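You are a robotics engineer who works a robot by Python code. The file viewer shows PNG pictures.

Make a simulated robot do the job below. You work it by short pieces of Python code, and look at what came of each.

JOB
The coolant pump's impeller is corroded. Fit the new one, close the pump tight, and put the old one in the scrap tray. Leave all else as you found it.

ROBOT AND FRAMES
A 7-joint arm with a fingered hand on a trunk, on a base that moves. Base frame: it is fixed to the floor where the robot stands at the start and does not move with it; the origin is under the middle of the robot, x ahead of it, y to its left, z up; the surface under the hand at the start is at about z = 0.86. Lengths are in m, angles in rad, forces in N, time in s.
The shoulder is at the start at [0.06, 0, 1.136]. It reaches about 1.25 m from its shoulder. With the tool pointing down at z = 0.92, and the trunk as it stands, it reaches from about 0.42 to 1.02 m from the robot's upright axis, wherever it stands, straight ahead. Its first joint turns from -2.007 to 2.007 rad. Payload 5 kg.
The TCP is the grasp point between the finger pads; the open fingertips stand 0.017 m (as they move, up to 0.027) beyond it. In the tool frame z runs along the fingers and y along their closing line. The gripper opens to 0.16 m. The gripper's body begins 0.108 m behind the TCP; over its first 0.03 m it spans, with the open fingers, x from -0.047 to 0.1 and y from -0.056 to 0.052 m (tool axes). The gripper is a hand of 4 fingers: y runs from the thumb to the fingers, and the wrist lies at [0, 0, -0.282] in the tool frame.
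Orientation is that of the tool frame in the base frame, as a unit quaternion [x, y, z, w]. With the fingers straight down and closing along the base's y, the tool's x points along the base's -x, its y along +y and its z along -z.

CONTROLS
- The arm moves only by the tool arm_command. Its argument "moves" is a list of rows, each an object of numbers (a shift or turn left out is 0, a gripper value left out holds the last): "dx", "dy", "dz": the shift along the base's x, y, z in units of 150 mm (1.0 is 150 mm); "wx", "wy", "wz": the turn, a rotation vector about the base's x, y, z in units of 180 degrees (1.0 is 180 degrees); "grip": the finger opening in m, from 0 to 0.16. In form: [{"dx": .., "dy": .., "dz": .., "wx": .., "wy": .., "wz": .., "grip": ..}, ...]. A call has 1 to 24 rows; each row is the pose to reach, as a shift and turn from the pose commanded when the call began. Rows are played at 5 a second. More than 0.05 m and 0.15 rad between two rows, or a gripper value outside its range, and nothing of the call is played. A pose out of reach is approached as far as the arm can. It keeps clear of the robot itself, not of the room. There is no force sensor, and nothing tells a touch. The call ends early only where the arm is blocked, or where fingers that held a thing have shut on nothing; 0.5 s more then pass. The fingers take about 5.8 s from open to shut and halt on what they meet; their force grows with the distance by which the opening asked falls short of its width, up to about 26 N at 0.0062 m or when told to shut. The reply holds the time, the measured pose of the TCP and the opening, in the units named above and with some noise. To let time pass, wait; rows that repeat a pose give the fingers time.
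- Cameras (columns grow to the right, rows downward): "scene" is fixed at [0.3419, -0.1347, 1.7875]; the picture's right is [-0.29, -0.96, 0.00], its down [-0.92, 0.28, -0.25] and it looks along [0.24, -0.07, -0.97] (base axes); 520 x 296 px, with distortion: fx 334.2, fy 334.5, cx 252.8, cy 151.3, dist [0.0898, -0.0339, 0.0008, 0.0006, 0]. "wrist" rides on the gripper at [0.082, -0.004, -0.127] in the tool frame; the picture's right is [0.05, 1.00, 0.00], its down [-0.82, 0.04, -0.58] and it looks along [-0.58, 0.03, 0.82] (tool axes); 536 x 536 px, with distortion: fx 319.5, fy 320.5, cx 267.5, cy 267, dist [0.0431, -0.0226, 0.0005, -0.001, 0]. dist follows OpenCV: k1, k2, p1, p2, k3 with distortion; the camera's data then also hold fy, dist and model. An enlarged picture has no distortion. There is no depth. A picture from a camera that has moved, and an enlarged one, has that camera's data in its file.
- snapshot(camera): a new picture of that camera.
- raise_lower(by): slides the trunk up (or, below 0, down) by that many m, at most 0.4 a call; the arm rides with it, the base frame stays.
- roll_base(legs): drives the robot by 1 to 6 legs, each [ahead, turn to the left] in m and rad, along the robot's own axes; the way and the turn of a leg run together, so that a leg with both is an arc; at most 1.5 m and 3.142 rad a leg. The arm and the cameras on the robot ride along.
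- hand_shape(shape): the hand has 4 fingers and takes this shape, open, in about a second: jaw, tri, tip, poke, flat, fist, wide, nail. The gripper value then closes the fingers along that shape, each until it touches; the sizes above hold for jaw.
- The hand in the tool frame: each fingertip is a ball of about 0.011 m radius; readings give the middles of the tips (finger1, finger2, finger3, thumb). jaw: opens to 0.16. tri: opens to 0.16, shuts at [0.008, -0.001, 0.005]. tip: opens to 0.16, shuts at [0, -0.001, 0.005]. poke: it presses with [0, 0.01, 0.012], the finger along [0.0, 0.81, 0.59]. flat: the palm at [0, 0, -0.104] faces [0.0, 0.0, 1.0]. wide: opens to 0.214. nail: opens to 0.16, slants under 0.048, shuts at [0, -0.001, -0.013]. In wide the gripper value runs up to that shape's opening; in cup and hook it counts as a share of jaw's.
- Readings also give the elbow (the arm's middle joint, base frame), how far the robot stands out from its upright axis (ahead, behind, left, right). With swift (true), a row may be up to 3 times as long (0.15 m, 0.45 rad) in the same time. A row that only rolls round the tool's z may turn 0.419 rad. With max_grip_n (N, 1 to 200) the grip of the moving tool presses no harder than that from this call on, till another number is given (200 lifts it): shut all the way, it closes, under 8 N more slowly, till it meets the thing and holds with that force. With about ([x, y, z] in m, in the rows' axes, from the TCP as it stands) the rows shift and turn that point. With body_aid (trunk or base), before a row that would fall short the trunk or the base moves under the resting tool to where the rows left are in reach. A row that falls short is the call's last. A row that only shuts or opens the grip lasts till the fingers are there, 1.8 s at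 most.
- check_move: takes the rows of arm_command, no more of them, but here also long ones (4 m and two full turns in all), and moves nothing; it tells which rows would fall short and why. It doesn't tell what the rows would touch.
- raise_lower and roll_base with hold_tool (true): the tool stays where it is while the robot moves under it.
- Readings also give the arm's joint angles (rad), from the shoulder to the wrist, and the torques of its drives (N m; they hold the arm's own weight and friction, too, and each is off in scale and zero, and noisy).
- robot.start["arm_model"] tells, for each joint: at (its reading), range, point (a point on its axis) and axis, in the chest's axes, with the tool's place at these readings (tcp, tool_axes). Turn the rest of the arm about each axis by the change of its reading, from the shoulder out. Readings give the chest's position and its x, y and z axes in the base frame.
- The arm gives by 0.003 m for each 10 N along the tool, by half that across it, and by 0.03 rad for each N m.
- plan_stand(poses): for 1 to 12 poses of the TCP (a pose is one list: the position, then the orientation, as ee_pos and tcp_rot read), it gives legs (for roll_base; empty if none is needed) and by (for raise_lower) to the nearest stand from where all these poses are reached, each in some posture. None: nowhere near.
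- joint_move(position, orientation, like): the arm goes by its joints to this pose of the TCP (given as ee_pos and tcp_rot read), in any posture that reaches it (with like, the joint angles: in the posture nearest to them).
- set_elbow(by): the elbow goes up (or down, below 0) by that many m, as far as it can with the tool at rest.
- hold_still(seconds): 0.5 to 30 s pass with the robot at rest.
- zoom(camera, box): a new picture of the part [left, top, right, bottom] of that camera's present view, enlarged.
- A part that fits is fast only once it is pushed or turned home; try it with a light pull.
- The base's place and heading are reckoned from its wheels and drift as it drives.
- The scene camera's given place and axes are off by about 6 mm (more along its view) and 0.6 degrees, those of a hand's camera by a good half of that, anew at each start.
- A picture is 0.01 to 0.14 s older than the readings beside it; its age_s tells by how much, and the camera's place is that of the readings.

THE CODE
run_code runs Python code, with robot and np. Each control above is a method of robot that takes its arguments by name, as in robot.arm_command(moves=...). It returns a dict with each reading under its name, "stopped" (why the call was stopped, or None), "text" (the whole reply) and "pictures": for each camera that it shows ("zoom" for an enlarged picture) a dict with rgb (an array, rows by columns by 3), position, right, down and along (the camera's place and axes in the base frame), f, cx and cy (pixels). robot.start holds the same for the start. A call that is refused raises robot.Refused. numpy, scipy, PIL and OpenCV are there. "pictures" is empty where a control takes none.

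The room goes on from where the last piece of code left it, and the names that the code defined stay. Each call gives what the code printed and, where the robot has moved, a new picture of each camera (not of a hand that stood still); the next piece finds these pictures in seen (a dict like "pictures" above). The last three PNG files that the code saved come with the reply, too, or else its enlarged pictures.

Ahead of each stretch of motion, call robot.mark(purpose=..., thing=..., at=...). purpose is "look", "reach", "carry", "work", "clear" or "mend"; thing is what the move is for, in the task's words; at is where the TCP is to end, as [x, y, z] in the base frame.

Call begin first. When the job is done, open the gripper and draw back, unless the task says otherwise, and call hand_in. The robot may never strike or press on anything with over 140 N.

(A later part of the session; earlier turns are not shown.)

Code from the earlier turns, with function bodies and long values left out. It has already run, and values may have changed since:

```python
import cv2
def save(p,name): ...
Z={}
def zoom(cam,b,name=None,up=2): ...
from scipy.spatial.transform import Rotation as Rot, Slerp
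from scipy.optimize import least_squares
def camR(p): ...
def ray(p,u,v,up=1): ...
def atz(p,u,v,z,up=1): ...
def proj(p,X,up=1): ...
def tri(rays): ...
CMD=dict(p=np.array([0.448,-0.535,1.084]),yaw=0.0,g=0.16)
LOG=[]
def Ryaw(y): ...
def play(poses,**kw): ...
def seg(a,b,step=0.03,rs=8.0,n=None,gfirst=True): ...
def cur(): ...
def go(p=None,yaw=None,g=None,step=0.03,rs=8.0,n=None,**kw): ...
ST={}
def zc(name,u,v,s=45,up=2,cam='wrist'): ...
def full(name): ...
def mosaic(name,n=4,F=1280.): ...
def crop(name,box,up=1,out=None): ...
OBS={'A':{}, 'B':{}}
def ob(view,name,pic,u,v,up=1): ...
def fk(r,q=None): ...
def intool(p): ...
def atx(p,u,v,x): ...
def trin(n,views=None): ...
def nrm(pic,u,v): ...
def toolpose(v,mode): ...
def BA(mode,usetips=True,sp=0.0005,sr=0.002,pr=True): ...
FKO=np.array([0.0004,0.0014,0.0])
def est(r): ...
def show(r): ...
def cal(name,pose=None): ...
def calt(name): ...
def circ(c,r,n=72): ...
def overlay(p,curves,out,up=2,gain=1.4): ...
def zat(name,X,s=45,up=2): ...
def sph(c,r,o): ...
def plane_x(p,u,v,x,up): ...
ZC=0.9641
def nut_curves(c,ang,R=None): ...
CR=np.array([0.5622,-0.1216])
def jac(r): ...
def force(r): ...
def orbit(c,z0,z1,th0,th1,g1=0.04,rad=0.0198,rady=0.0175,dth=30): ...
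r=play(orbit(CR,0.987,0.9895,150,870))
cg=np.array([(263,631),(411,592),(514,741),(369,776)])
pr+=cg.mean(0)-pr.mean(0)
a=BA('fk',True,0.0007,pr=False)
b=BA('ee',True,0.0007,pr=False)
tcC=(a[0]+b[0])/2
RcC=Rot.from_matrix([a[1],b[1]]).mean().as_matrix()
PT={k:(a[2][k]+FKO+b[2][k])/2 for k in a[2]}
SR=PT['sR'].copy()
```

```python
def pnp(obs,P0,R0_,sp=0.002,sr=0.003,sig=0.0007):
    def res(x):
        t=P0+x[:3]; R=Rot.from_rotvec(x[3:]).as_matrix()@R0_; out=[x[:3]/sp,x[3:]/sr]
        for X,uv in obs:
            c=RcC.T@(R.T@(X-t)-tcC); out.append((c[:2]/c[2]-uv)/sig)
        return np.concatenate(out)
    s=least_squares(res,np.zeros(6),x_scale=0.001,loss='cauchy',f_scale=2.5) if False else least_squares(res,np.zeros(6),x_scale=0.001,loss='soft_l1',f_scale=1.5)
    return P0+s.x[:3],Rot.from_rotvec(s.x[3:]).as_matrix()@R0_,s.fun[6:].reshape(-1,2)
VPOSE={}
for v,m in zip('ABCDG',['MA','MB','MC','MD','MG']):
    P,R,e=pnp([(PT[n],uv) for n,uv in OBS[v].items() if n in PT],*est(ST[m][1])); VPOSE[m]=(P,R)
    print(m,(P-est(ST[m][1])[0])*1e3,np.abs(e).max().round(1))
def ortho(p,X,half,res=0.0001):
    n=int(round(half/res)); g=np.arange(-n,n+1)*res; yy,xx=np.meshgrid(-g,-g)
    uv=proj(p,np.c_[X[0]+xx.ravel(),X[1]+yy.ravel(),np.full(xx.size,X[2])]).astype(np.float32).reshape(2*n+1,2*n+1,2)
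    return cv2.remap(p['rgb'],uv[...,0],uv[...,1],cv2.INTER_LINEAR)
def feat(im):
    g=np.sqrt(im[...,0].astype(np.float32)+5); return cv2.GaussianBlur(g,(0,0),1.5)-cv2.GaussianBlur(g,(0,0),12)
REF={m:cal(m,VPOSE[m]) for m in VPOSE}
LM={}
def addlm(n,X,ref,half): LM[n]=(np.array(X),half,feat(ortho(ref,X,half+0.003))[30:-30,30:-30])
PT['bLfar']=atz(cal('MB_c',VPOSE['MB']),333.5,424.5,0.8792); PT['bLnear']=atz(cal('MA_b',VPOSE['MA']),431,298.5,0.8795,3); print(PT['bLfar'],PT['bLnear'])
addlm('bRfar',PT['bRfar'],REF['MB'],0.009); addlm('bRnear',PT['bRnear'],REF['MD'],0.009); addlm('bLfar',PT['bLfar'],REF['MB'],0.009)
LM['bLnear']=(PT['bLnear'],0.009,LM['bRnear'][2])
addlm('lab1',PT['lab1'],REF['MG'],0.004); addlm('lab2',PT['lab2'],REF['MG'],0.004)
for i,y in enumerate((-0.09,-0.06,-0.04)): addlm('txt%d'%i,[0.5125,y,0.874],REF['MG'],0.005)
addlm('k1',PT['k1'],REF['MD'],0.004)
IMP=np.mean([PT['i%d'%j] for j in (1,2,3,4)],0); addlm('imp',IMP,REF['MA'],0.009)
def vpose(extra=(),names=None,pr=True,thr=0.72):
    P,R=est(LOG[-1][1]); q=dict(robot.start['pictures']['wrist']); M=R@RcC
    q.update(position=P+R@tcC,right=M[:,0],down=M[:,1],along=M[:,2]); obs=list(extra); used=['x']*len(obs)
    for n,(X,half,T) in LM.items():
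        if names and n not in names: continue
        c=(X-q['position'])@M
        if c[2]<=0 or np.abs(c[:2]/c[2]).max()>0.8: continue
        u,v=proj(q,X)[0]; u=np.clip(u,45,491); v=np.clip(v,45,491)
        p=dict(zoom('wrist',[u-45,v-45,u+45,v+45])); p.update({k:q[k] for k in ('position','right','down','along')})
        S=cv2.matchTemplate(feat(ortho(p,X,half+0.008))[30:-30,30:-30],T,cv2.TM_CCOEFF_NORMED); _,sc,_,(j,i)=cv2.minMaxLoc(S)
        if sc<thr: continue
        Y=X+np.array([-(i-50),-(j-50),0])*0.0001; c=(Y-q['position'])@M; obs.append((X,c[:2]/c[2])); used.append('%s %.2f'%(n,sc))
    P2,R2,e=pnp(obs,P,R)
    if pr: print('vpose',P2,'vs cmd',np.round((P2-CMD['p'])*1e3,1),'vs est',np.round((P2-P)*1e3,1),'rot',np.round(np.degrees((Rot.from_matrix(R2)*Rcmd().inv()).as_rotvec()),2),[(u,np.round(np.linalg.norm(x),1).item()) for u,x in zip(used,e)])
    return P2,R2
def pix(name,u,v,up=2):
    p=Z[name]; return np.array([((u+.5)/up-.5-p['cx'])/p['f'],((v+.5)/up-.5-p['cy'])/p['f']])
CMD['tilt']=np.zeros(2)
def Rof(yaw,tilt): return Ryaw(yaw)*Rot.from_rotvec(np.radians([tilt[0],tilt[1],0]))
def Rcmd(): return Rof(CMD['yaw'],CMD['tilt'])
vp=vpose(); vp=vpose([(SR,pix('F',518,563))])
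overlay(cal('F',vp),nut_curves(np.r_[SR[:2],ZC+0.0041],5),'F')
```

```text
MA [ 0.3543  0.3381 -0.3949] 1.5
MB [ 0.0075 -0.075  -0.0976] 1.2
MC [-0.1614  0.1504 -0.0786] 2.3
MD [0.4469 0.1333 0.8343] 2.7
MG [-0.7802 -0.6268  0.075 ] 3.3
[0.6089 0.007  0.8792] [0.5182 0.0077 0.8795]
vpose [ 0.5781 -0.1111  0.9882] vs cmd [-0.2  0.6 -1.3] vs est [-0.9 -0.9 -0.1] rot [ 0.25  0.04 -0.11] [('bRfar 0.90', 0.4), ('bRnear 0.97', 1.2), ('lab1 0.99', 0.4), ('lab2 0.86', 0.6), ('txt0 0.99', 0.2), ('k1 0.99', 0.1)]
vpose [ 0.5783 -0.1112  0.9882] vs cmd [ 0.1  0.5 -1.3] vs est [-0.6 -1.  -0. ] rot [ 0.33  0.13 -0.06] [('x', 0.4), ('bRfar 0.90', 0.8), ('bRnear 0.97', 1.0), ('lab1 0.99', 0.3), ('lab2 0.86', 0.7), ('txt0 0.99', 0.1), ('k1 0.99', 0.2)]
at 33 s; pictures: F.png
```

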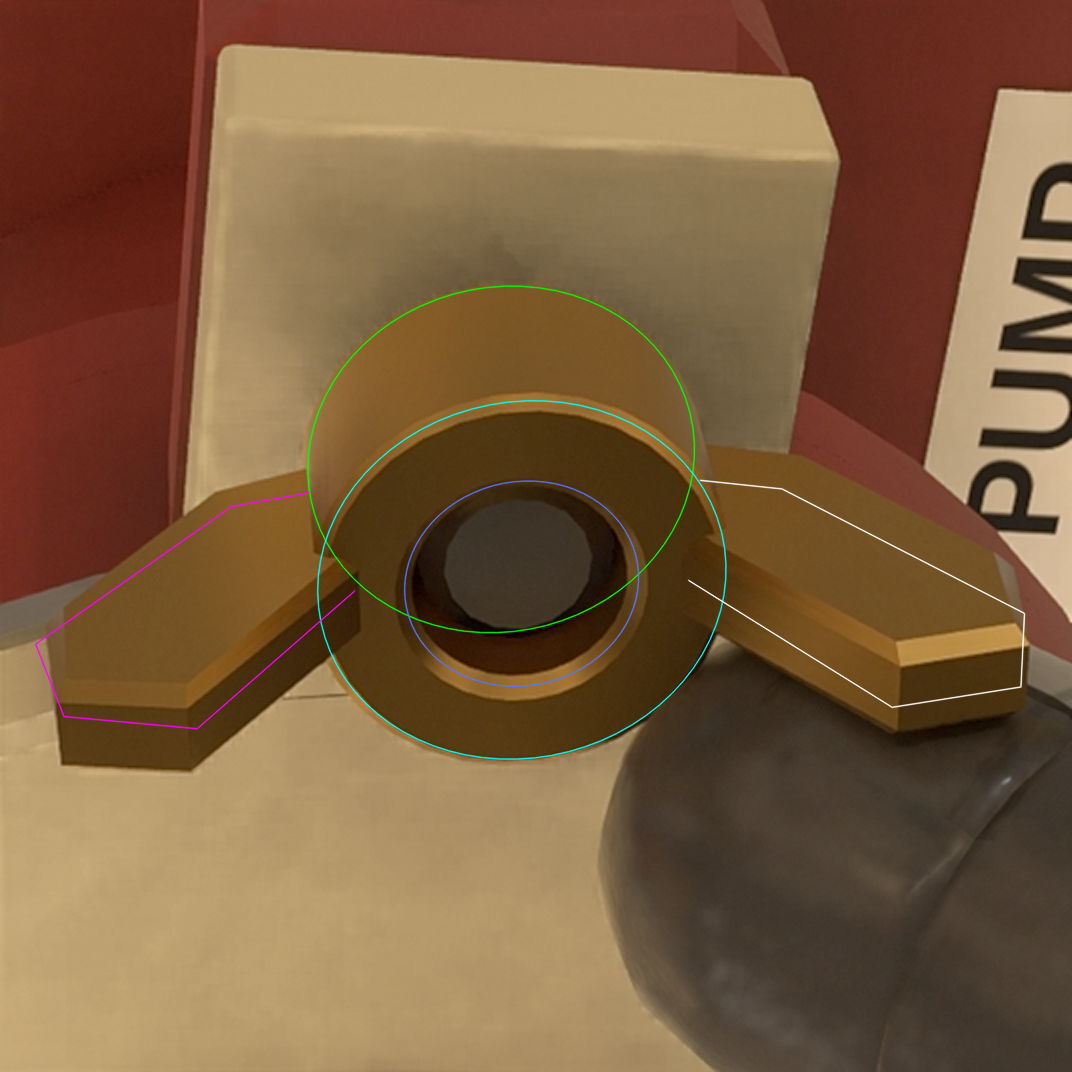

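```python
CR=SR[:2]+[-0.0002,-0.0005]
r=play(orbit(CR,0.9895,0.9895,150,224,dth=19)); print(force(r))
zat('F',SR,45); vp=vpose(); overlay(cal('F',vp),nut_curves(np.r_[SR[:2],ZC+0.0041],90)+[circ(SR,0.003)],'F')
```

```text
t 34.3 stop None cmd [ 0.581  -0.1355  0.9895] 90.0 ee err [-0.2  0.3 -0.6] fk err [ 0.8  2.7 -0.8] rot [ 0.34  0.19 -0.08] open 0.0408
   q [ 1.23   0.766  1.299  2.093 -0.89   1.023 -2.595] tau [ -0.16 -25.3   11.53  -9.88   0.17   0.29  -0.01] tips [-0.0003  0.0304  0.0065  0.0004 -0.0336  0.0037]
[ 0.7 -0.2]
vpose [ 0.5816 -0.135   0.9892] vs cmd [ 0.6  0.5 -0.3] vs est [ 0.2 -1.4  0.4] rot [ 0.34  0.19 -0.13] [('bRfar 0.88', 0.7), ('bRnear 0.96', 0.9), ('lab1 0.99', 0.1), ('lab2 0.86', 0.3), ('txt0 0.99', 0.4), ('k1 0.98', 0.4)]
at 34 s; pictures: scene, wrist, F.png
```

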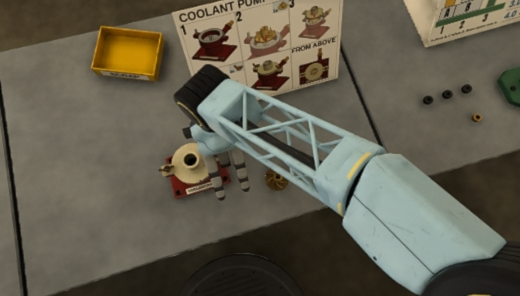

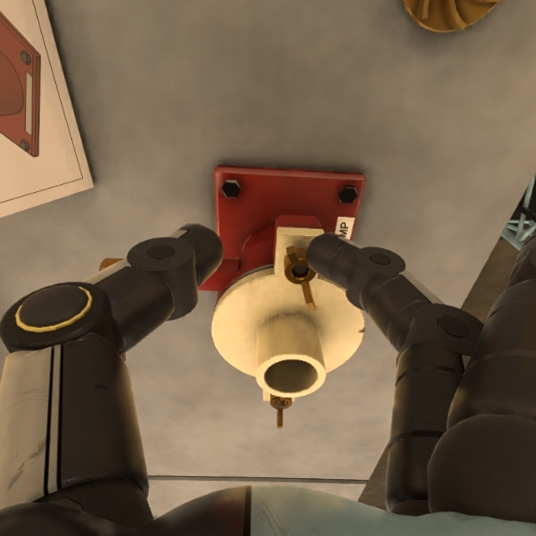

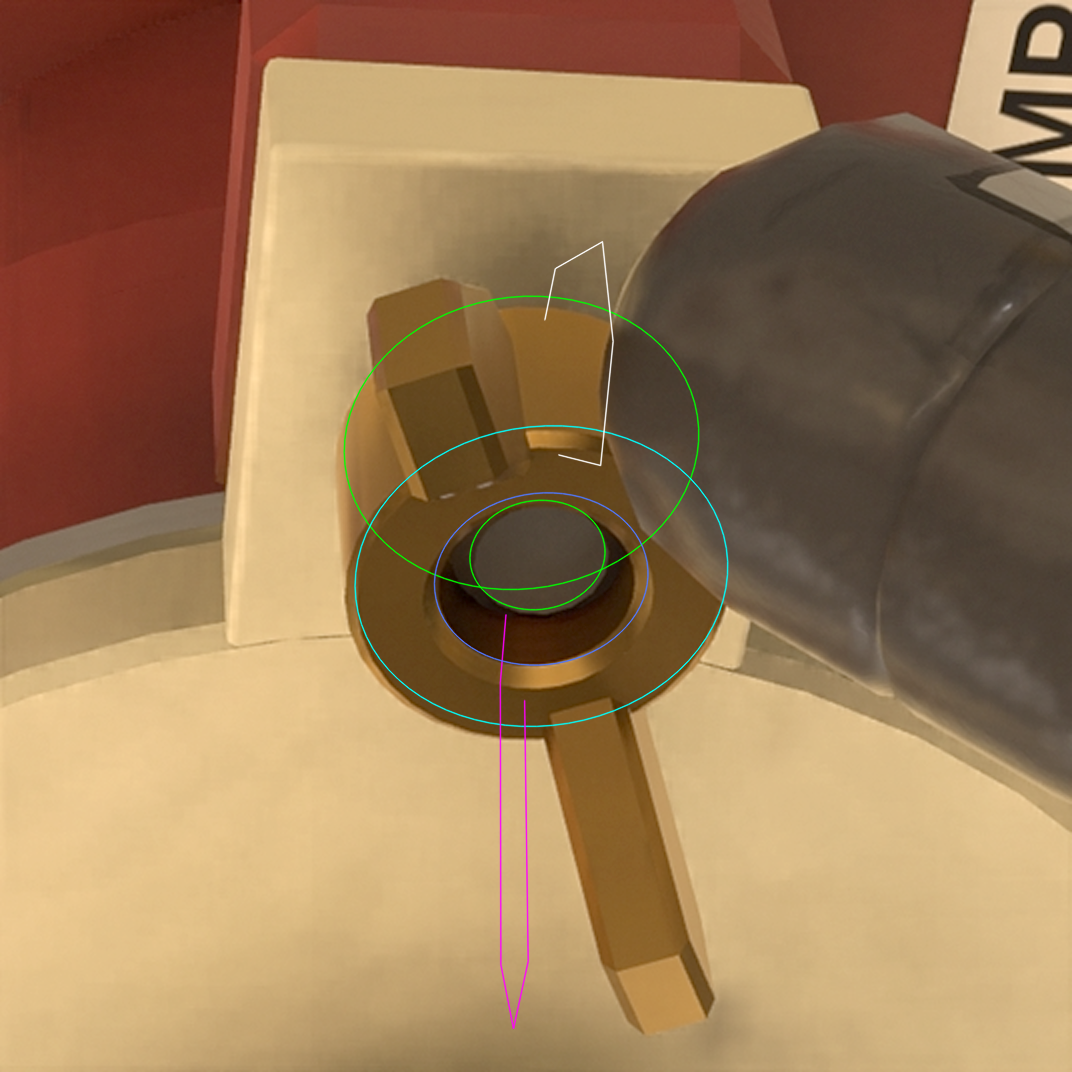

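```python
def show(r):
    P,R=est(r); e=(Rot.from_matrix(R)*Rcmd().inv()).as_rotvec()
    print('t',r['time'],'stop',r['stopped'],'cmd',CMD['p'],round(CMD['yaw'],1),CMD['tilt'],'ee err',np.round((np.array(r['ee_pos'])-CMD['p'])*1e3,1),'fk err',np.round((fk(r)[0]+FKO-CMD['p'])*1e3,1),'rot',np.round(np.degrees(e),2),'open',r['opening'],'F',force(r))
    print('   q',np.array(r['joint angles']),'tau',np.array(r['joint torques']),'tips',np.array(r['fingertips'])[[1,3]].ravel())
def play(poses,**kw):
    """poses: list of (pos,yaw,grip[,tilt]), absolute"""
    n=len(poses); k=int(np.ceil(n/24)); r=None
    for idx in np.array_split(np.arange(n),k):
        rows=[]
        for i in idx:
            p,y,g=poses[i][:3]; t=np.array(poses[i][3],float) if len(poses[i])>3 else CMD['tilt']; d=(np.array(p)-CMD['p'])/0.15
            w=np.array([0,0,(y-CMD['yaw'])/180]) if np.allclose(t,CMD['tilt']) else (Rof(y,t)*Rcmd().inv()).as_rotvec()/np.pi
            rows.append(dict(dx=float(d[0]),dy=float(d[1]),dz=float(d[2]),wx=float(w[0]),wy=float(w[1]),wz=float(w[2]),grip=float(g)))
        r=robot.arm_command(moves=rows,**kw)
        CMD.update(p=np.array(p,float),yaw=float(y),g=float(g),tilt=t)
        LOG.append((dict(CMD),r))
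        if r['stopped'] or 'short' in r['text']:
            print('!!',r['text']); break
    show(r); return r
def cur(): return (CMD['p'].copy(),CMD['yaw'],CMD['g'],CMD['tilt'].copy())
def leg(a,p=None,yaw=None,g=None,tilt=None,step=0.03,rs=8.0,n=None):
    pa,ya,ga,ta=a; pb=pa if p is None else np.array(p,float); yb=ya if yaw is None else yaw; gb=ga if g is None else g; tb=ta if tilt is None else np.array(tilt,float)
    if n is None: n=max(1,int(np.ceil(np.linalg.norm(pb-pa)/step-1e-9)),int(np.ceil(np.linalg.norm(np.r_[yb-ya,tb-ta])/rs-1e-9)))
    return [(pa+(pb-pa)*t,ya+(yb-ya)*t,gb,ta+(tb-ta)*t) for t in np.arange(1,n+1)/n]
def path(*legs,start=None):
    out=[]; a=start or cur()
    for l in legs: out+=leg(a,**l); a=out[-1]
    return out
def go(p=None,yaw=None,g=None,tilt=None,step=0.03,rs=8.0,n=None,**kw): return play(leg(cur(),p,yaw,g,tilt,step,rs,n),**kw)
p=cal('F',vp); zb=ZC+0.0042
a=atz(p,673,1026,zb+0.0196,2); b=atz(p,422,379,zb+0.0196,2); ang=np.degrees(np.arctan2(*(a-b)[[1,0]])); print(ang,(a+b)/2,np.linalg.norm(a-b))
TW=np.array([-4.7,0]); PIN=np.array([0,0,0.005])
def wing_tcp(base,yaw,tilt=TW):
    w=np.array(base)+[0.0152*np.cos(np.radians(yaw)),0.0152*np.sin(np.radians(yaw)),0.0154]
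    return w-Rof(yaw,tilt).apply(PIN)
yw=ang+1; T=wing_tcp(np.r_[SR[:2],zb],yw); print(T)
BIAS=np.array([0.0002,0.0005,-0.0007])
robot.mark(purpose='reach',thing='right wing nut: pinch one wing',at=T.tolist())
r=play(path(dict(p=[0.568,-0.129,0.990],yaw=97,g=0.03,tilt=TW/3,n=2),dict(p=[0.560,-0.117,0.990],yaw=106,g=0.026,tilt=TW*2/3,n=2),dict(p=T-BIAS,yaw=yw,g=0.018,tilt=TW,n=2)))
zat('F',SR+[0,0.004,0.004],50); vp=vpose(); overlay(cal('F',vp),nut_curves(np.r_[SR[:2],zb],ang)+[circ(SR,0.003)],'F'); print((vp[0]-T)*1e3)
```

```text
113.10247063908452 [ 0.5627 -0.1205  0.9879] 0.03691597761638961
[ 0.5568 -0.1072  0.9887]
t 36.0 stop None cmd [ 0.5566 -0.1077  0.9894] 114.1 [-4.7  0. ] ee err [ 1.6  0.  -0.1] fk err [ 1.8  0.8 -0.8] rot [ 0.16  0.12 -0.1 ] open 0.0187 F [ 1.  -0.1]
   q [ 1.204  0.819  1.367  2.119 -0.929  1.147 -2.901] tau [  1.48 -24.86  11.61  -9.08   0.22   0.36  -0.04] tips [-0.0003  0.0175  0.006   0.0004 -0.0209  0.0047]
vpose [ 0.5584 -0.1081  0.9888] vs cmd [ 1.9 -0.4 -0.6] vs est [ 0.1 -0.9 -0.1] rot [ 0.16  0.11 -0.1 ] [('bRfar 0.94', 0.4), ('bRnear 0.90', 1.4), ('lab1 0.90', 22.0), ('lab2 0.86', 1.1), ('txt0 0.93', 0.8)]
[ 1.6631 -0.897   0.1044]
at 36 s; pictures: scene, wrist, F.png
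```

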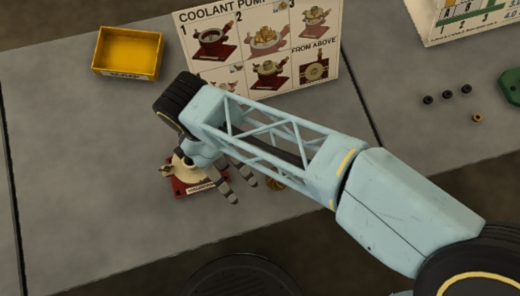

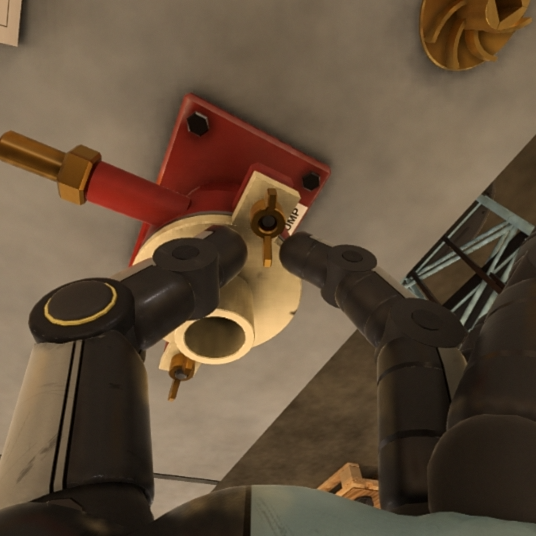

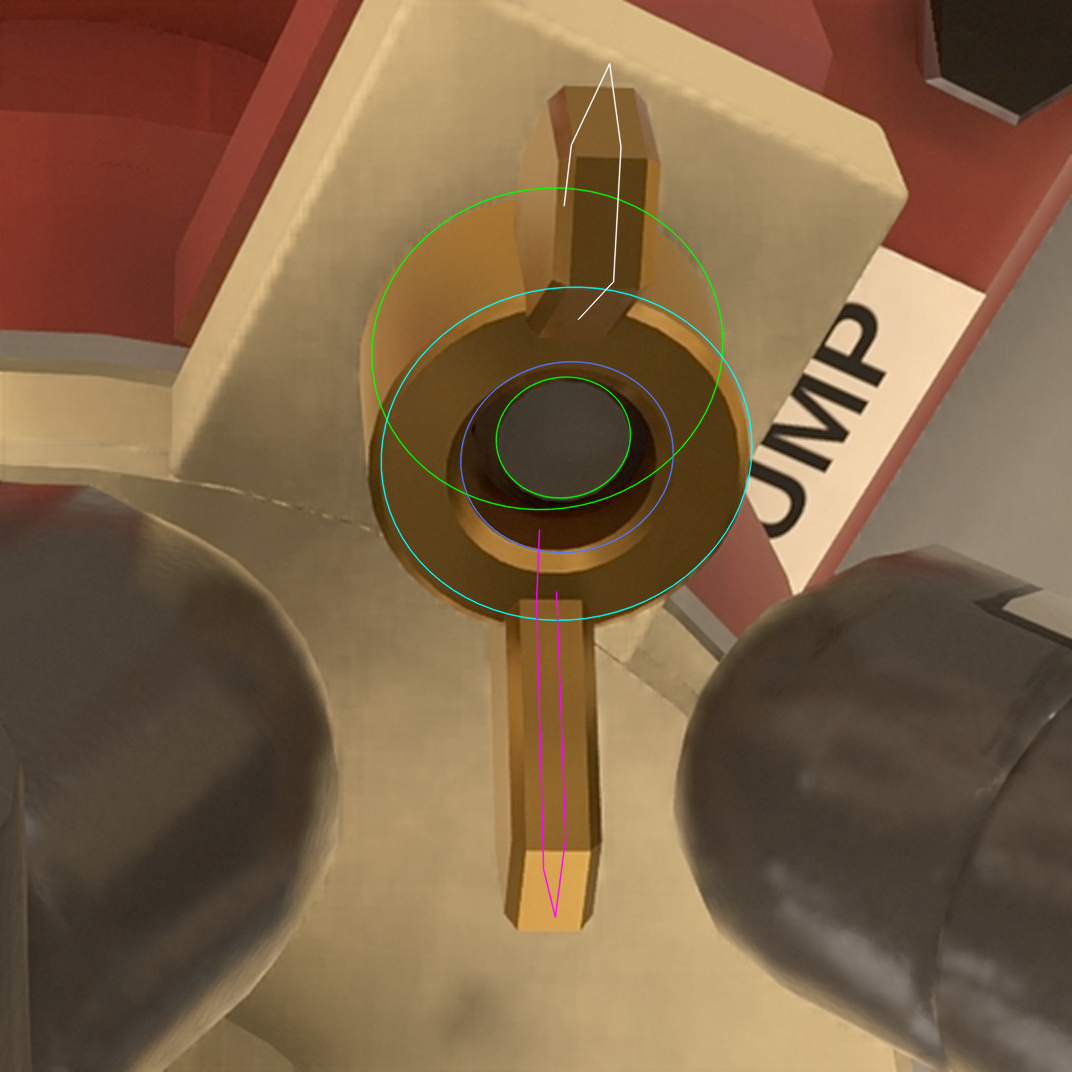

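```python
p1=CMD['p']+[-0.0022,0.0011,0]
r=play(path(dict(p=p1,g=0.014,n=2),dict(g=0.0,n=1)),max_grip_n=14)
zat('F',SR+[0,0.004,0.004],50); vp=vpose(); overlay(cal('F',vp),nut_curves(np.r_[SR[:2],zb],ang)+[circ(SR,0.003)],'F'); print((vp[0]-T)*1e3)
```

```text
t 38.1 stop None cmd [ 0.5544 -0.1066  0.9894] 114.1 [-4.7  0. ] ee err [ 2.3 -1.6 -0.8] fk err [ 2.1  0.  -0. ] rot [ 0.18  0.08 -0.22] open 0.0001 F [1.3 0.2]
   q [ 1.208  0.815  1.37   2.124 -0.927  1.145 -2.899] tau [ -0.43 -25.16  12.08  -8.59   0.22   0.46  -0.03] tips [-0.0006  0.0084  0.0063 -0.0006 -0.012   0.0031]
vpose [ 0.5561 -0.1076  0.9894] vs cmd [ 1.8 -1.   0. ] vs est [-0.4 -0.4  0.3] rot [ 0.18  0.07 -0.21] [('bRfar 0.94', 0.3), ('bRnear 0.90', 1.5), ('lab1 0.93', 14.1), ('lab2 0.86', 0.8), ('txt0 0.99', 0.7)]
[-0.6494 -0.3715  0.7131]
at 38 s; pictures: scene, wrist, F.png
```

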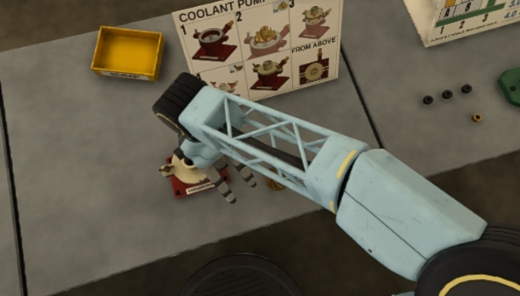

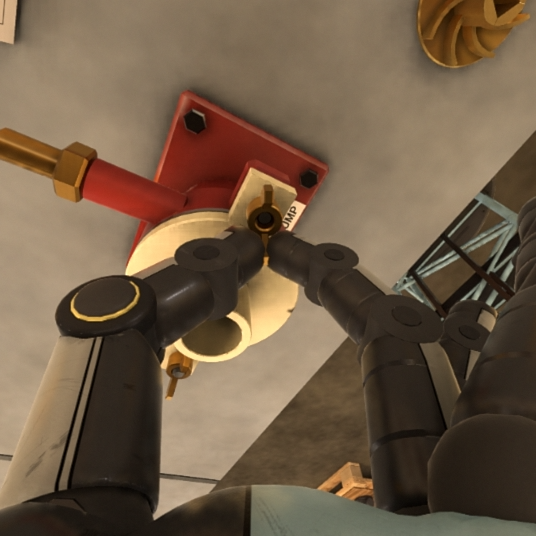

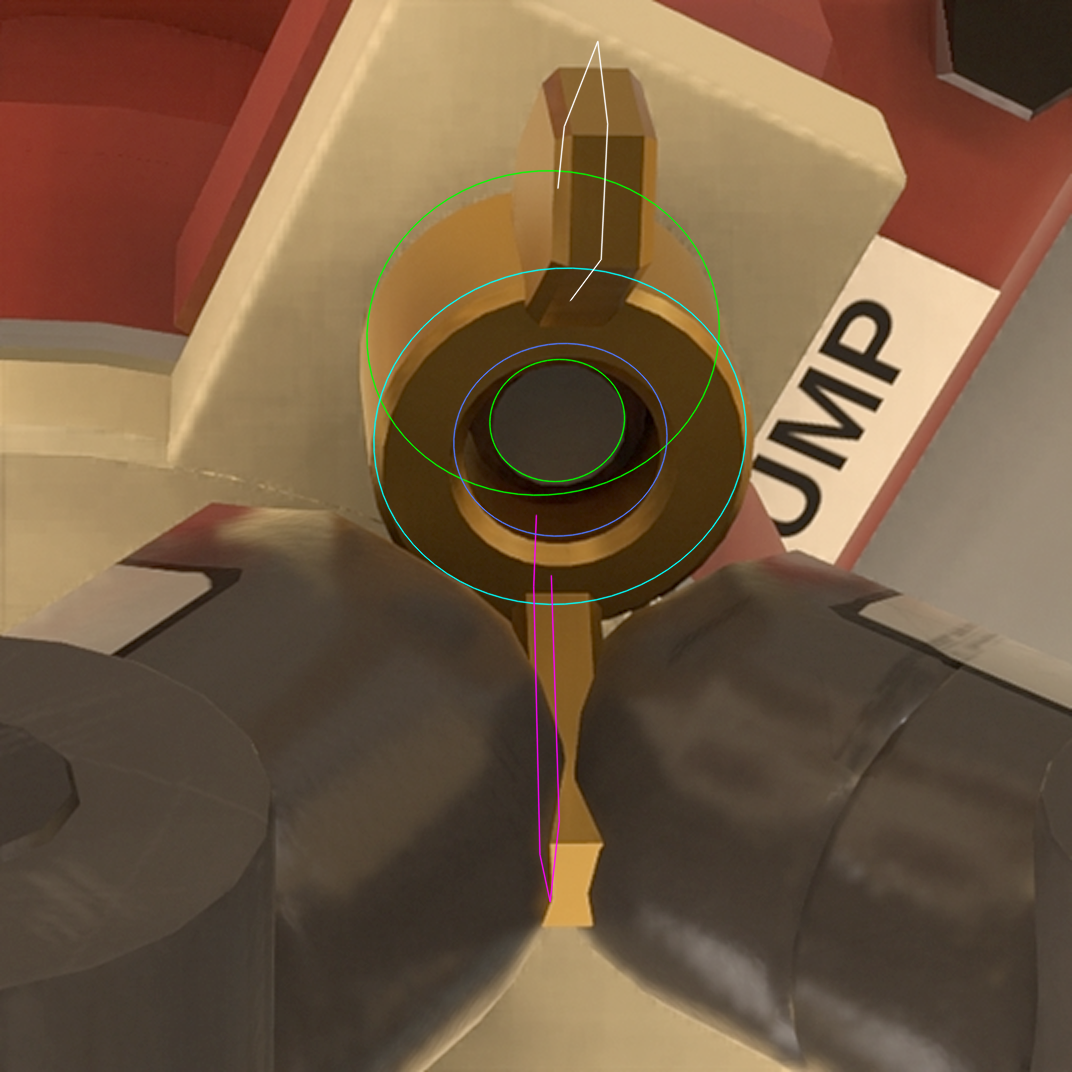

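```python
robot.mark(purpose='carry',thing='right wing nut: lift it off the stud',at=[0.5565,-0.1072,1.015])
r=go(CMD['p']+[0,0,0.005],n=2)
zat('F',SR+[0,0.004,0.004],50); vp=vpose(); overlay(cal('F',vp),nut_curves(np.r_[SR[:2],zb+0.005],ang)+[circ(SR,0.003)],'F'); print((vp[0]-T)*1e3)
```

```text
t 38.9 stop None cmd [ 0.5544 -0.1066  0.9944] 114.1 [-4.7  0. ] ee err [ 2.5  0.  -0.2] fk err [ 1.7  0.8 -0.1] rot [ 0.18  0.01 -0.31] open 0.0001 F [ 1.3 -0.6]
   q [ 1.213  0.81   1.379  2.122 -0.918  1.15  -2.902] tau [ -0.39 -24.97  12.41  -8.44   0.38   0.35  -0.18] tips [-0.0006  0.0084  0.0063 -0.0006 -0.012   0.0031]
vpose [ 0.5557 -0.1072  0.9944] vs cmd [ 1.3 -0.6  0.1] vs est [-0.7 -1.1  0.2] rot [ 0.18  0.01 -0.26] [('bRfar 0.94', 0.4), ('bRnear 0.90', 1.3), ('lab1 0.92', 6.6), ('lab2 0.85', 0.9), ('txt0 1.00', 0.8)]
[-1.1201 -0.0101  5.7528]
at 39 s; pictures: scene, wrist, F.png
```

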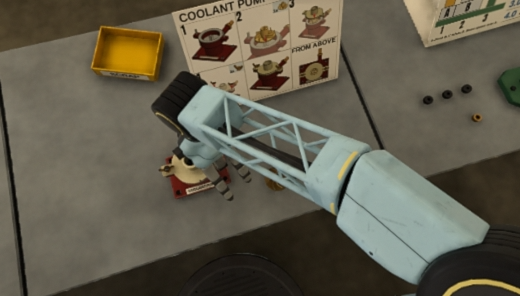

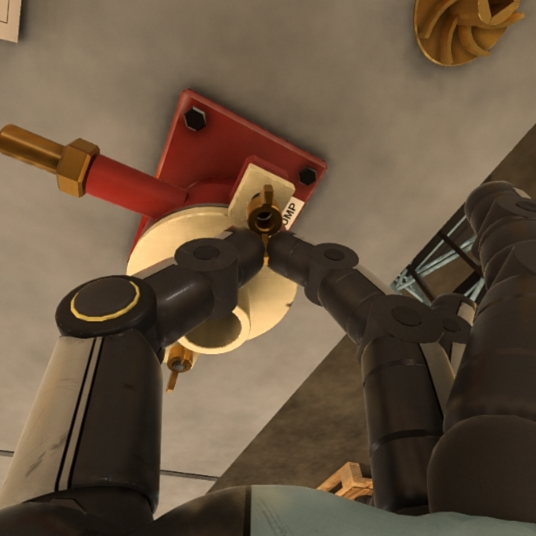

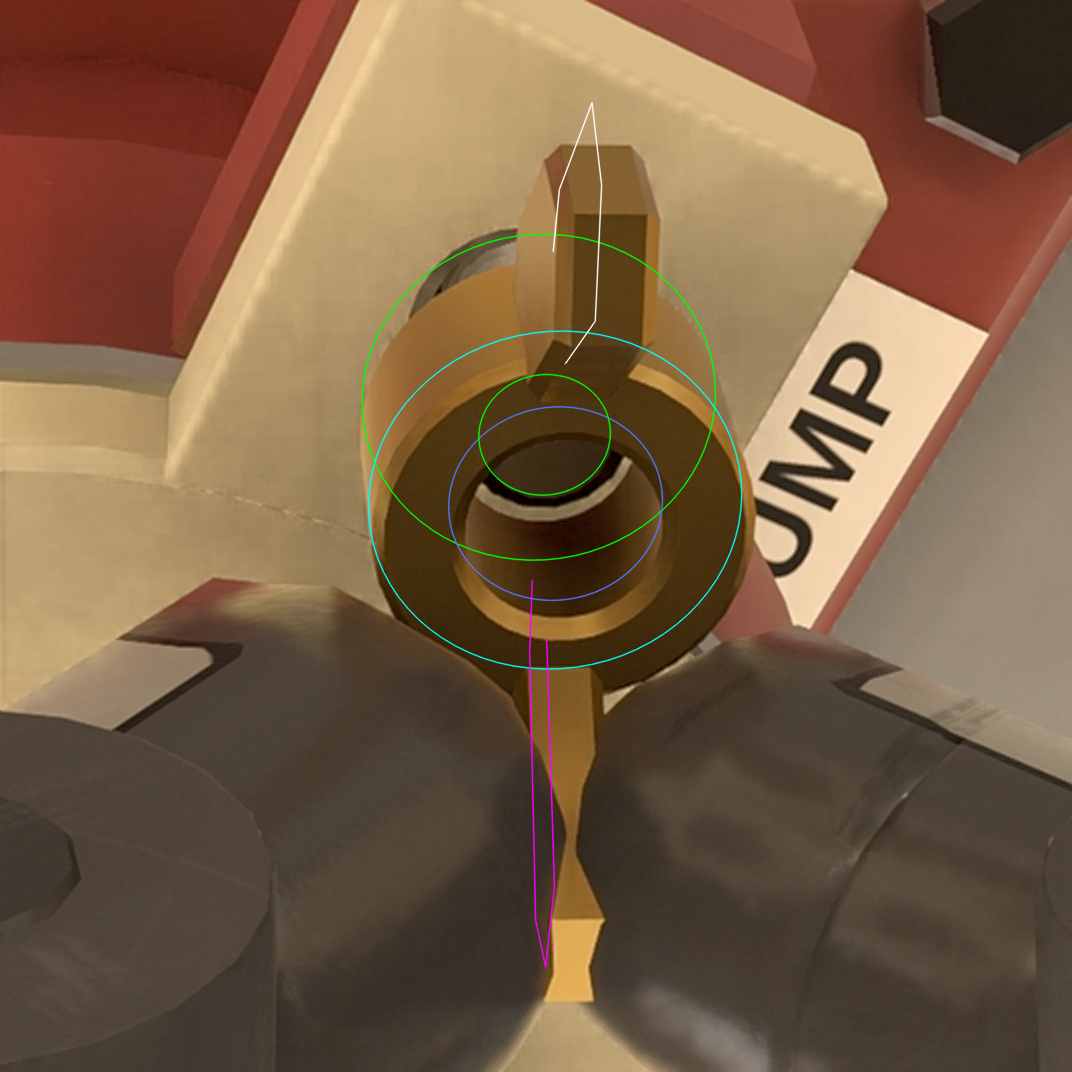

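```python
for c,r in LOG[-4:]: print(r['time'],r['fingertips'])
print(LOG[4][1]['fingertips'],LOG[5][1]['fingertips'])
# nut pose in the hand
NP=dict(n_out=(-18.3,0,19.6),n_in=(-13.2,0,20.8),f_root=(6.7,0,10.5),f_in=(13.2,0,20.8),f_out=(18.3,0,19.6),n_root=(-6.7,0,10.5))
def fitnut(p,pts,circs,base,R,up=2):
    def res(x):
        Q=Rot.from_rotvec(x[3:])*R; c=base+x[:3]; out=[x[:3]/0.003,x[3:]/0.15]
        for n,uv in pts.items(): out.append((proj(p,c+Q.apply(np.array(NP[n])*1e-3),up)[0]-uv)/3)
        for (h,rad),uvs in circs.items():
            C=proj(p,c+Q.apply(circ([0,0,h],rad,720)),up).astype(np.float32)
            out.append([cv2.pointPolygonTest(C,(float(u),float(v)),True)/2.5 for u,v in uvs])
        return np.concatenate(out)
    s=least_squares(res,np.zeros(6)+1e-4,x_scale=[1e-3]*3+[0.02]*3,jac=lambda x:np.array([(res(x+d)-res(x-d))/(2*d.max()) for d in np.diag([5e-5]*3+[2e-3]*3)]).T)
    Q=Rot.from_rotvec(s.x[3:])*R; c=base+s.x[:3]
    print('nut base',c,'axis',Q.apply([0,0,1]),'wing deg',np.degrees(np.arctan2(*Q.apply([1,0,0])[[1,0]])).round(1),'rms',np.sqrt(np.mean(s.fun[6:]**2)).round(2))
    return c,Q
c,Q=fitnut(cal('F',vp),dict(n_out=(611,214),n_in=(607,346),f_root=(561,670),f_in=(574,918),f_out=(567,1001)),{(0.0105,0.005):[(455,540),(560,640),(680,530)],(0.010,0.0083):[(370,520),(755,520)],(0,0.0083):[(420,312),(490,272)]},np.r_[SR[:2],zb+0.005],Rot.from_euler('z',ang,degrees=True))
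NH=(vp[1].T@(c-vp[0]),Rot.from_matrix(vp[1]).inv()*Q); print(NH[0])
overlay(cal('F',vp),nut_curves(c,0,Q),'F')
```

```text
34.3 [[0.0292, 0.1218, -0.0124], [-0.0003, 0.0304, 0.0065], [-0.03, 0.1252, -0.0154], [0.0004, -0.0336, 0.0037]]
36.0 [[0.0292, 0.1218, -0.0124], [-0.0003, 0.0175, 0.006], [-0.03, 0.1204, -0.0121], [0.0004, -0.0209, 0.0047]]
38.1 [[0.0296, 0.1132, -0.0067], [-0.0006, 0.0084, 0.0063], [-0.0291, 0.1092, -0.002], [-0.0006, -0.012, 0.0031]]
38.9 [[0.0295, 0.0969, 0.0034], [-0.0006, 0.0084, 0.0063], [-0.0303, 0.1022, 0.0021], [-0.0006, -0.012, 0.0031]]
[[0.0299, 0.1104, -0.0034], [-0.0006, 0.0097, 0.0028], [-0.029, 0.1112, -0.0042], [0.0004, -0.0088, 0.0006]] [[0.0302, 0.1238, -0.0153], [-0.0005, 0.0201, 0.007], [-0.03, 0.1252, -0.0154], [0.0003, -0.0216, 0.0041]]
nut base [ 0.5622 -0.1207  0.9752] axis [-0.0113 -0.0201  0.9997] wing deg 114.0 rms 0.76
[ 0.015  -0.0021  0.0191]
at 39 s; pictures: F.png
```

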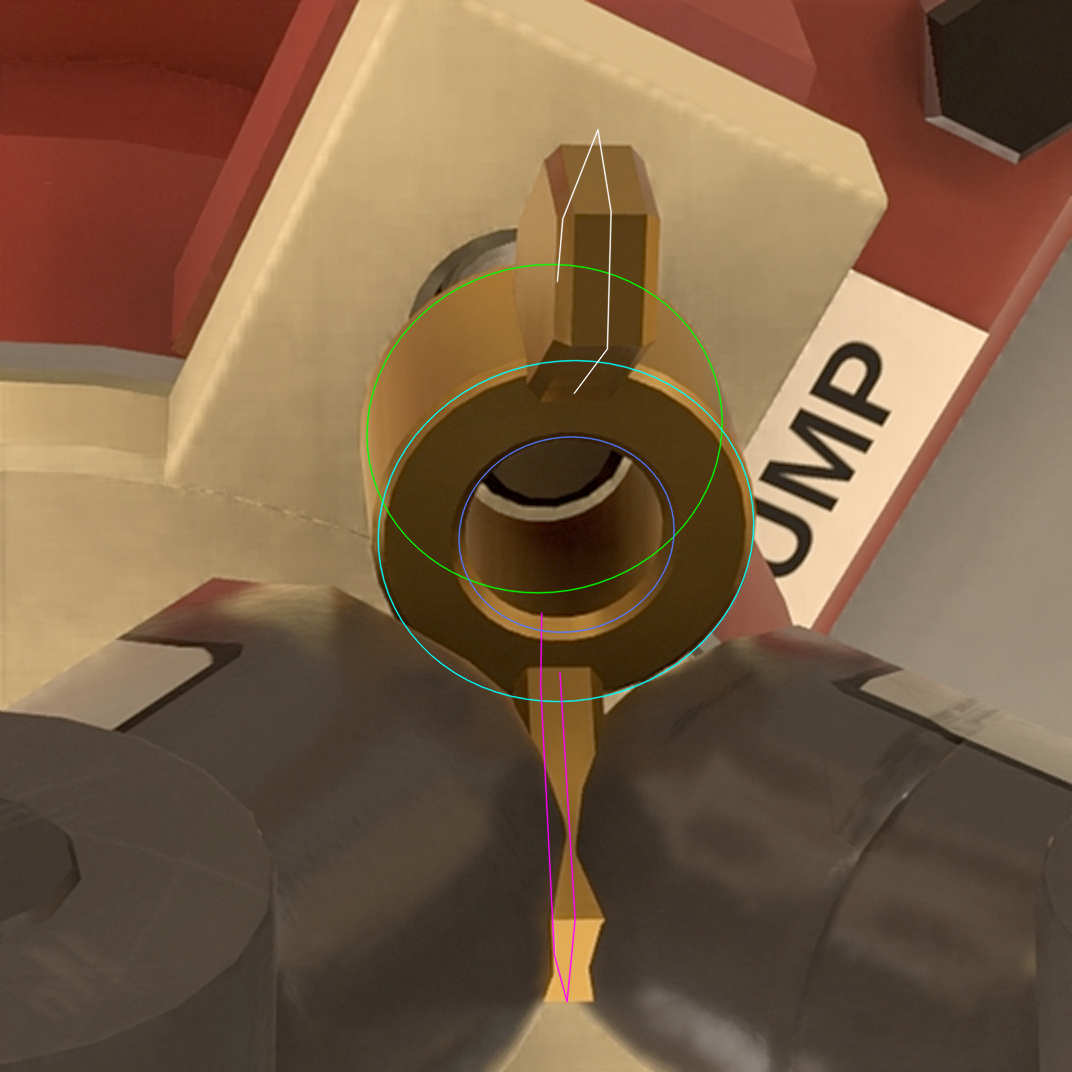

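```python
def fitcirc(items,c0,r0,fix=None):
    def res(x):
        out=[]
        for p,up,uvs in items:
            for u,v in uvs: out.append((np.linalg.norm(atz(p,u,v,x[2],up)[:2]-x[:2])-x[3])/0.0002)
        for i,(val,s) in (fix or {}).items(): out.append((x[i]-val)/s)
        return np.array(out)
    s=least_squares(res,np.r_[c0,r0],x_scale=1e-3); print('circle',s.x,'rms mm',(0.2*np.sqrt(np.mean(s.fun**2))).round(2)); return s.x
iA,iB,iG=cal('A_i',VPOSE['MA']),cal('MB_i',VPOSE['MB']),cal('MG_i',VPOSE['MG'])
fx={0:(IMP[0],0.0002),1:(IMP[1],0.0002)}
fitcirc([(iA,2,[(535,244),(400,265),(680,267),(300,325),(770,325)]),(iB,2.5,[(400,213),(300,288),(210,405),(520,171)]),(iG,2.5,[(700,159),(850,256),(960,375),(560,106)])],IMP-[0,0,0.03],0.034,fx)
fitcirc([(iA,2,[(213,515),(851,505)]),(iB,2.5,[(175,660),(720,180)]),(iG,2.5,[(300,115),(1025,680)])],IMP-[0,0,0.028],0.034,{**fx,2:(0.868,0.0001)})
fitcirc([(iA,2,[(426,705),(664,698),(545,606),(545,794)]),(iB,2.5,[(513,670),(787,600),(690,514),(615,754)]),(iG,2.5,[(214,620),(563,740),(330,534),(440,828)])],IMP,0.012)
print('vane top',tri([ray(iA,557,825,2),ray(iB,860,620,2.5)]),tri([ray(iA,232,620,2),ray(iG,618,238,2.5)]),tri([ray(iA,345,773,2),ray(iG,270,175,2.5)]))
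print('square deg',[np.degrees(np.arctan2(*(PT['i%d'%(j%4+1)]-PT['i%d'%j])[[1,0]]))%90 for j in (1,2,3,4)],[np.linalg.norm(PT['i%d'%(j%4+1)]-PT['i%d'%j]).round(4) for j in (1,2,3,4)])
```

```text
circle [ 0.4775 -0.2604  0.864   0.0348] rms mm 0.38
circle [ 0.4773 -0.2601  0.8679  0.0349] rms mm 0.33
circle [ 0.477  -0.2605  0.8957  0.0122] rms mm 0.11
vane top (array([ 0.459 , -0.2907,  0.8739]), [0.0006, 0.0006]) (array([ 0.4706, -0.2131,  0.9132]), [0.008, 0.008]) (array([ 0.441 , -0.2704,  0.8579]), [0.0097, 0.0097])
square deg [np.float64(61.47487422877218), np.float64(61.96872536000356), np.float64(63.45044861156239), np.float64(63.18085458577101)] [np.float64(0.0128), np.float64(0.0123), np.float64(0.0125), np.float64(0.0127)]
at 39 s; pictures: none, as the robot has not moved
```

```python
ZT=0.8645
N1=np.array([0.595,-0.240,ZT]); y1=62
T=N1+[0,0,0.0013]-Rof(y1,TW).apply(NH[0]); print(T)
robot.mark(purpose='carry',thing='right wing nut: stand it on the bench',at=T.tolist())
r=play(path(dict(p=CMD['p']+[0,0,0.014],n=2),dict(p=[0.567,-0.135,1.012],yaw=100,n=2),dict(p=[0.592,-0.200,0.985],yaw=78,n=3),dict(p=T+[0,0,0.045],yaw=y1,n=3),dict(p=T+[0,0,0.012],n=2),dict(p=T,n=3)))
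print(r['fingertips'])
zat('F',N1+[0,0,0.015],50); vp=vpose(); overlay(cal('F',vp),nut_curves(vp[0]+vp[1]@NH[0],0,Rot.from_matrix(vp[1])*NH[1]),'F'); print(vp[0]+vp[1]@NH[0])
```

```text
[ 0.6016 -0.2265  0.885 ]
t 42.2 stop None cmd [ 0.6016 -0.2265  0.885 ] 62.0 [-4.7  0. ] ee err [ 1.4 -0.6 -0.2] fk err [ 0.9  1.1 -1.3] rot [0.17 0.1  0.06] open 0.0001 F [ 0.7 -0.8]
   q [ 1.147  0.901  1.019  1.946 -0.918  0.969 -2.299] tau [  0.9  -32.41  12.77  -7.51   0.29   0.26  -0.04] tips [-0.0006  0.0084  0.0063 -0.0006 -0.012   0.0031]
[[0.03, 0.094, 0.0047], [-0.0006, 0.0084, 0.0063], [-0.0303, 0.1022, 0.0021], [-0.0006, -0.012, 0.0031]]
vpose [ 0.6027 -0.226   0.8841] vs cmd [ 1.1  0.5 -0.9] vs est [0. 0. 0.] rot [0.17 0.1  0.06] []
[ 0.5961 -0.2394  0.8648]
at 42 s; pictures: scene, wrist, F.png
```

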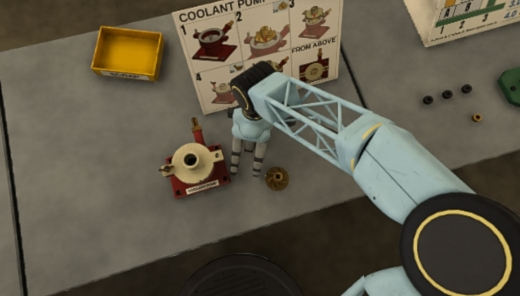

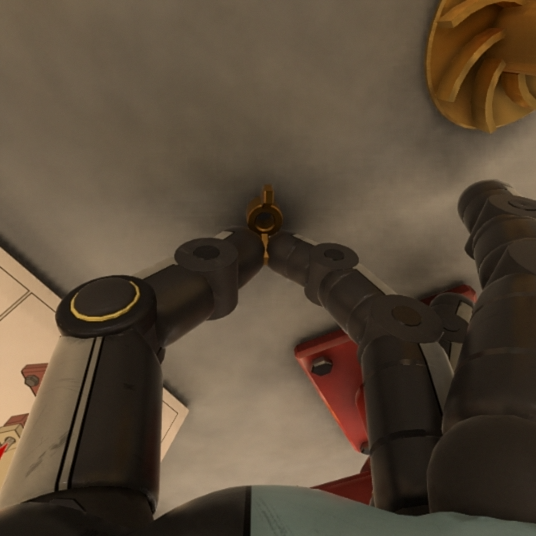

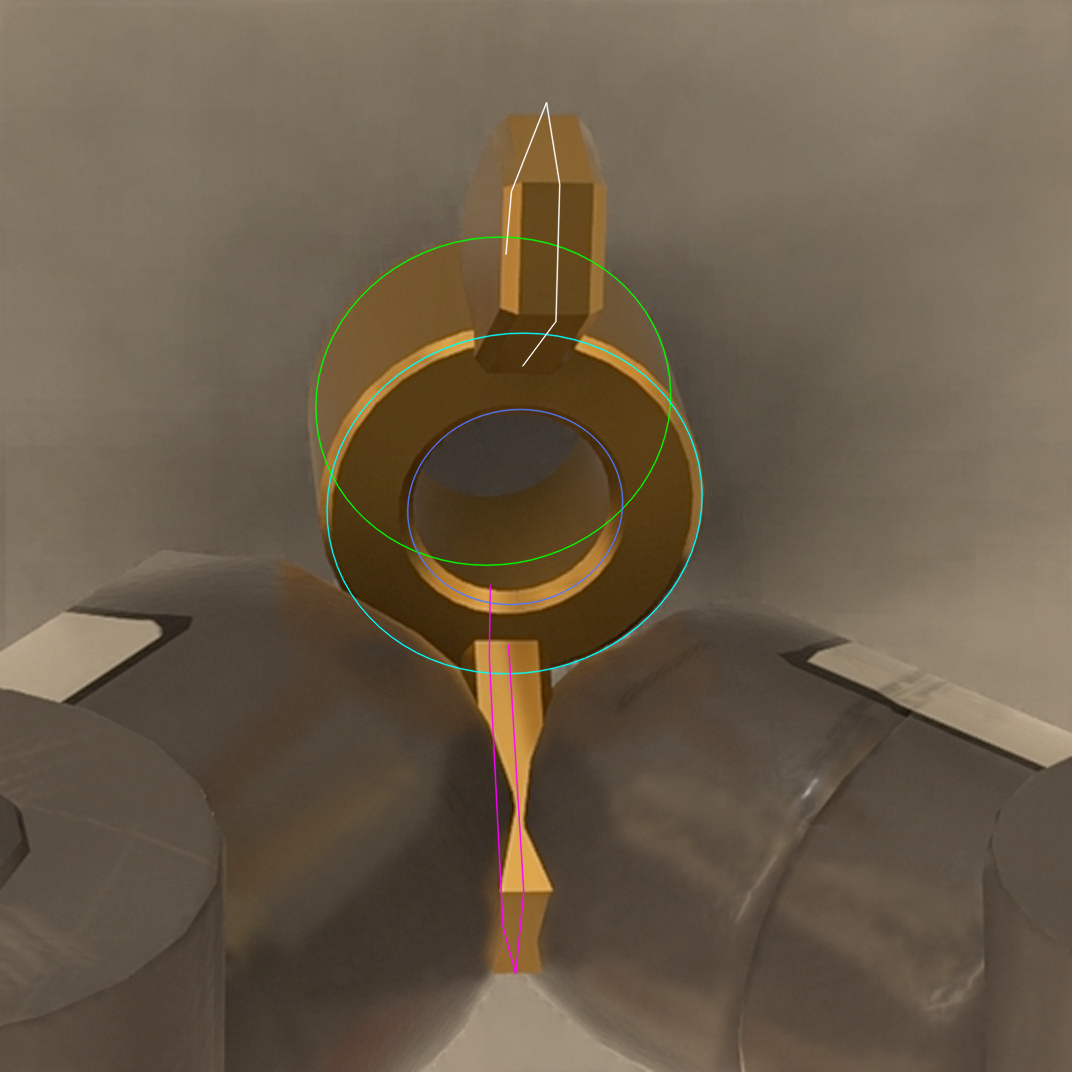

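```python
N1CMD=cur()
robot.mark(purpose='clear',thing='right wing nut',at=(CMD['p']+[0,0,0.04]).tolist())
r=play(path(dict(g=0.016,n=1),dict(p=CMD['p']+[0,0,0.04],g=0.024,n=3)))
zat('F',N1+[0,0,0.012],45); vp=vpose(); overlay(cal('F',vp),nut_curves(np.array([0.5961,-0.2394,ZT]),62),'F')
```

```text
t 44.5 stop None cmd [ 0.6016 -0.2265  0.925 ] 62.0 [-4.7  0. ] ee err [0.2 0.7 0.6] fk err [0.  2.2 0.6] rot [ 0.15 -0.01  0.12] open 0.0234 F [ 1.  -1.1]
   q [ 1.18   0.846  1.072  1.943 -0.857  1.012 -2.334] tau [ -0.92 -32.14  10.67  -8.74   0.37   0.33  -0.13] tips [ 0.0003  0.0222  0.0063 -0.0006 -0.025   0.0044]
vpose [ 0.6004 -0.2237  0.9263] vs cmd [-1.3  2.8  1.3] vs est [-1.3  1.2  0.7] rot [0.08 0.01 0.01] [('lab2 0.84', 0.2), ('imp 0.75', 0.1)]
at 44 s; pictures: scene, wrist, F.png
```

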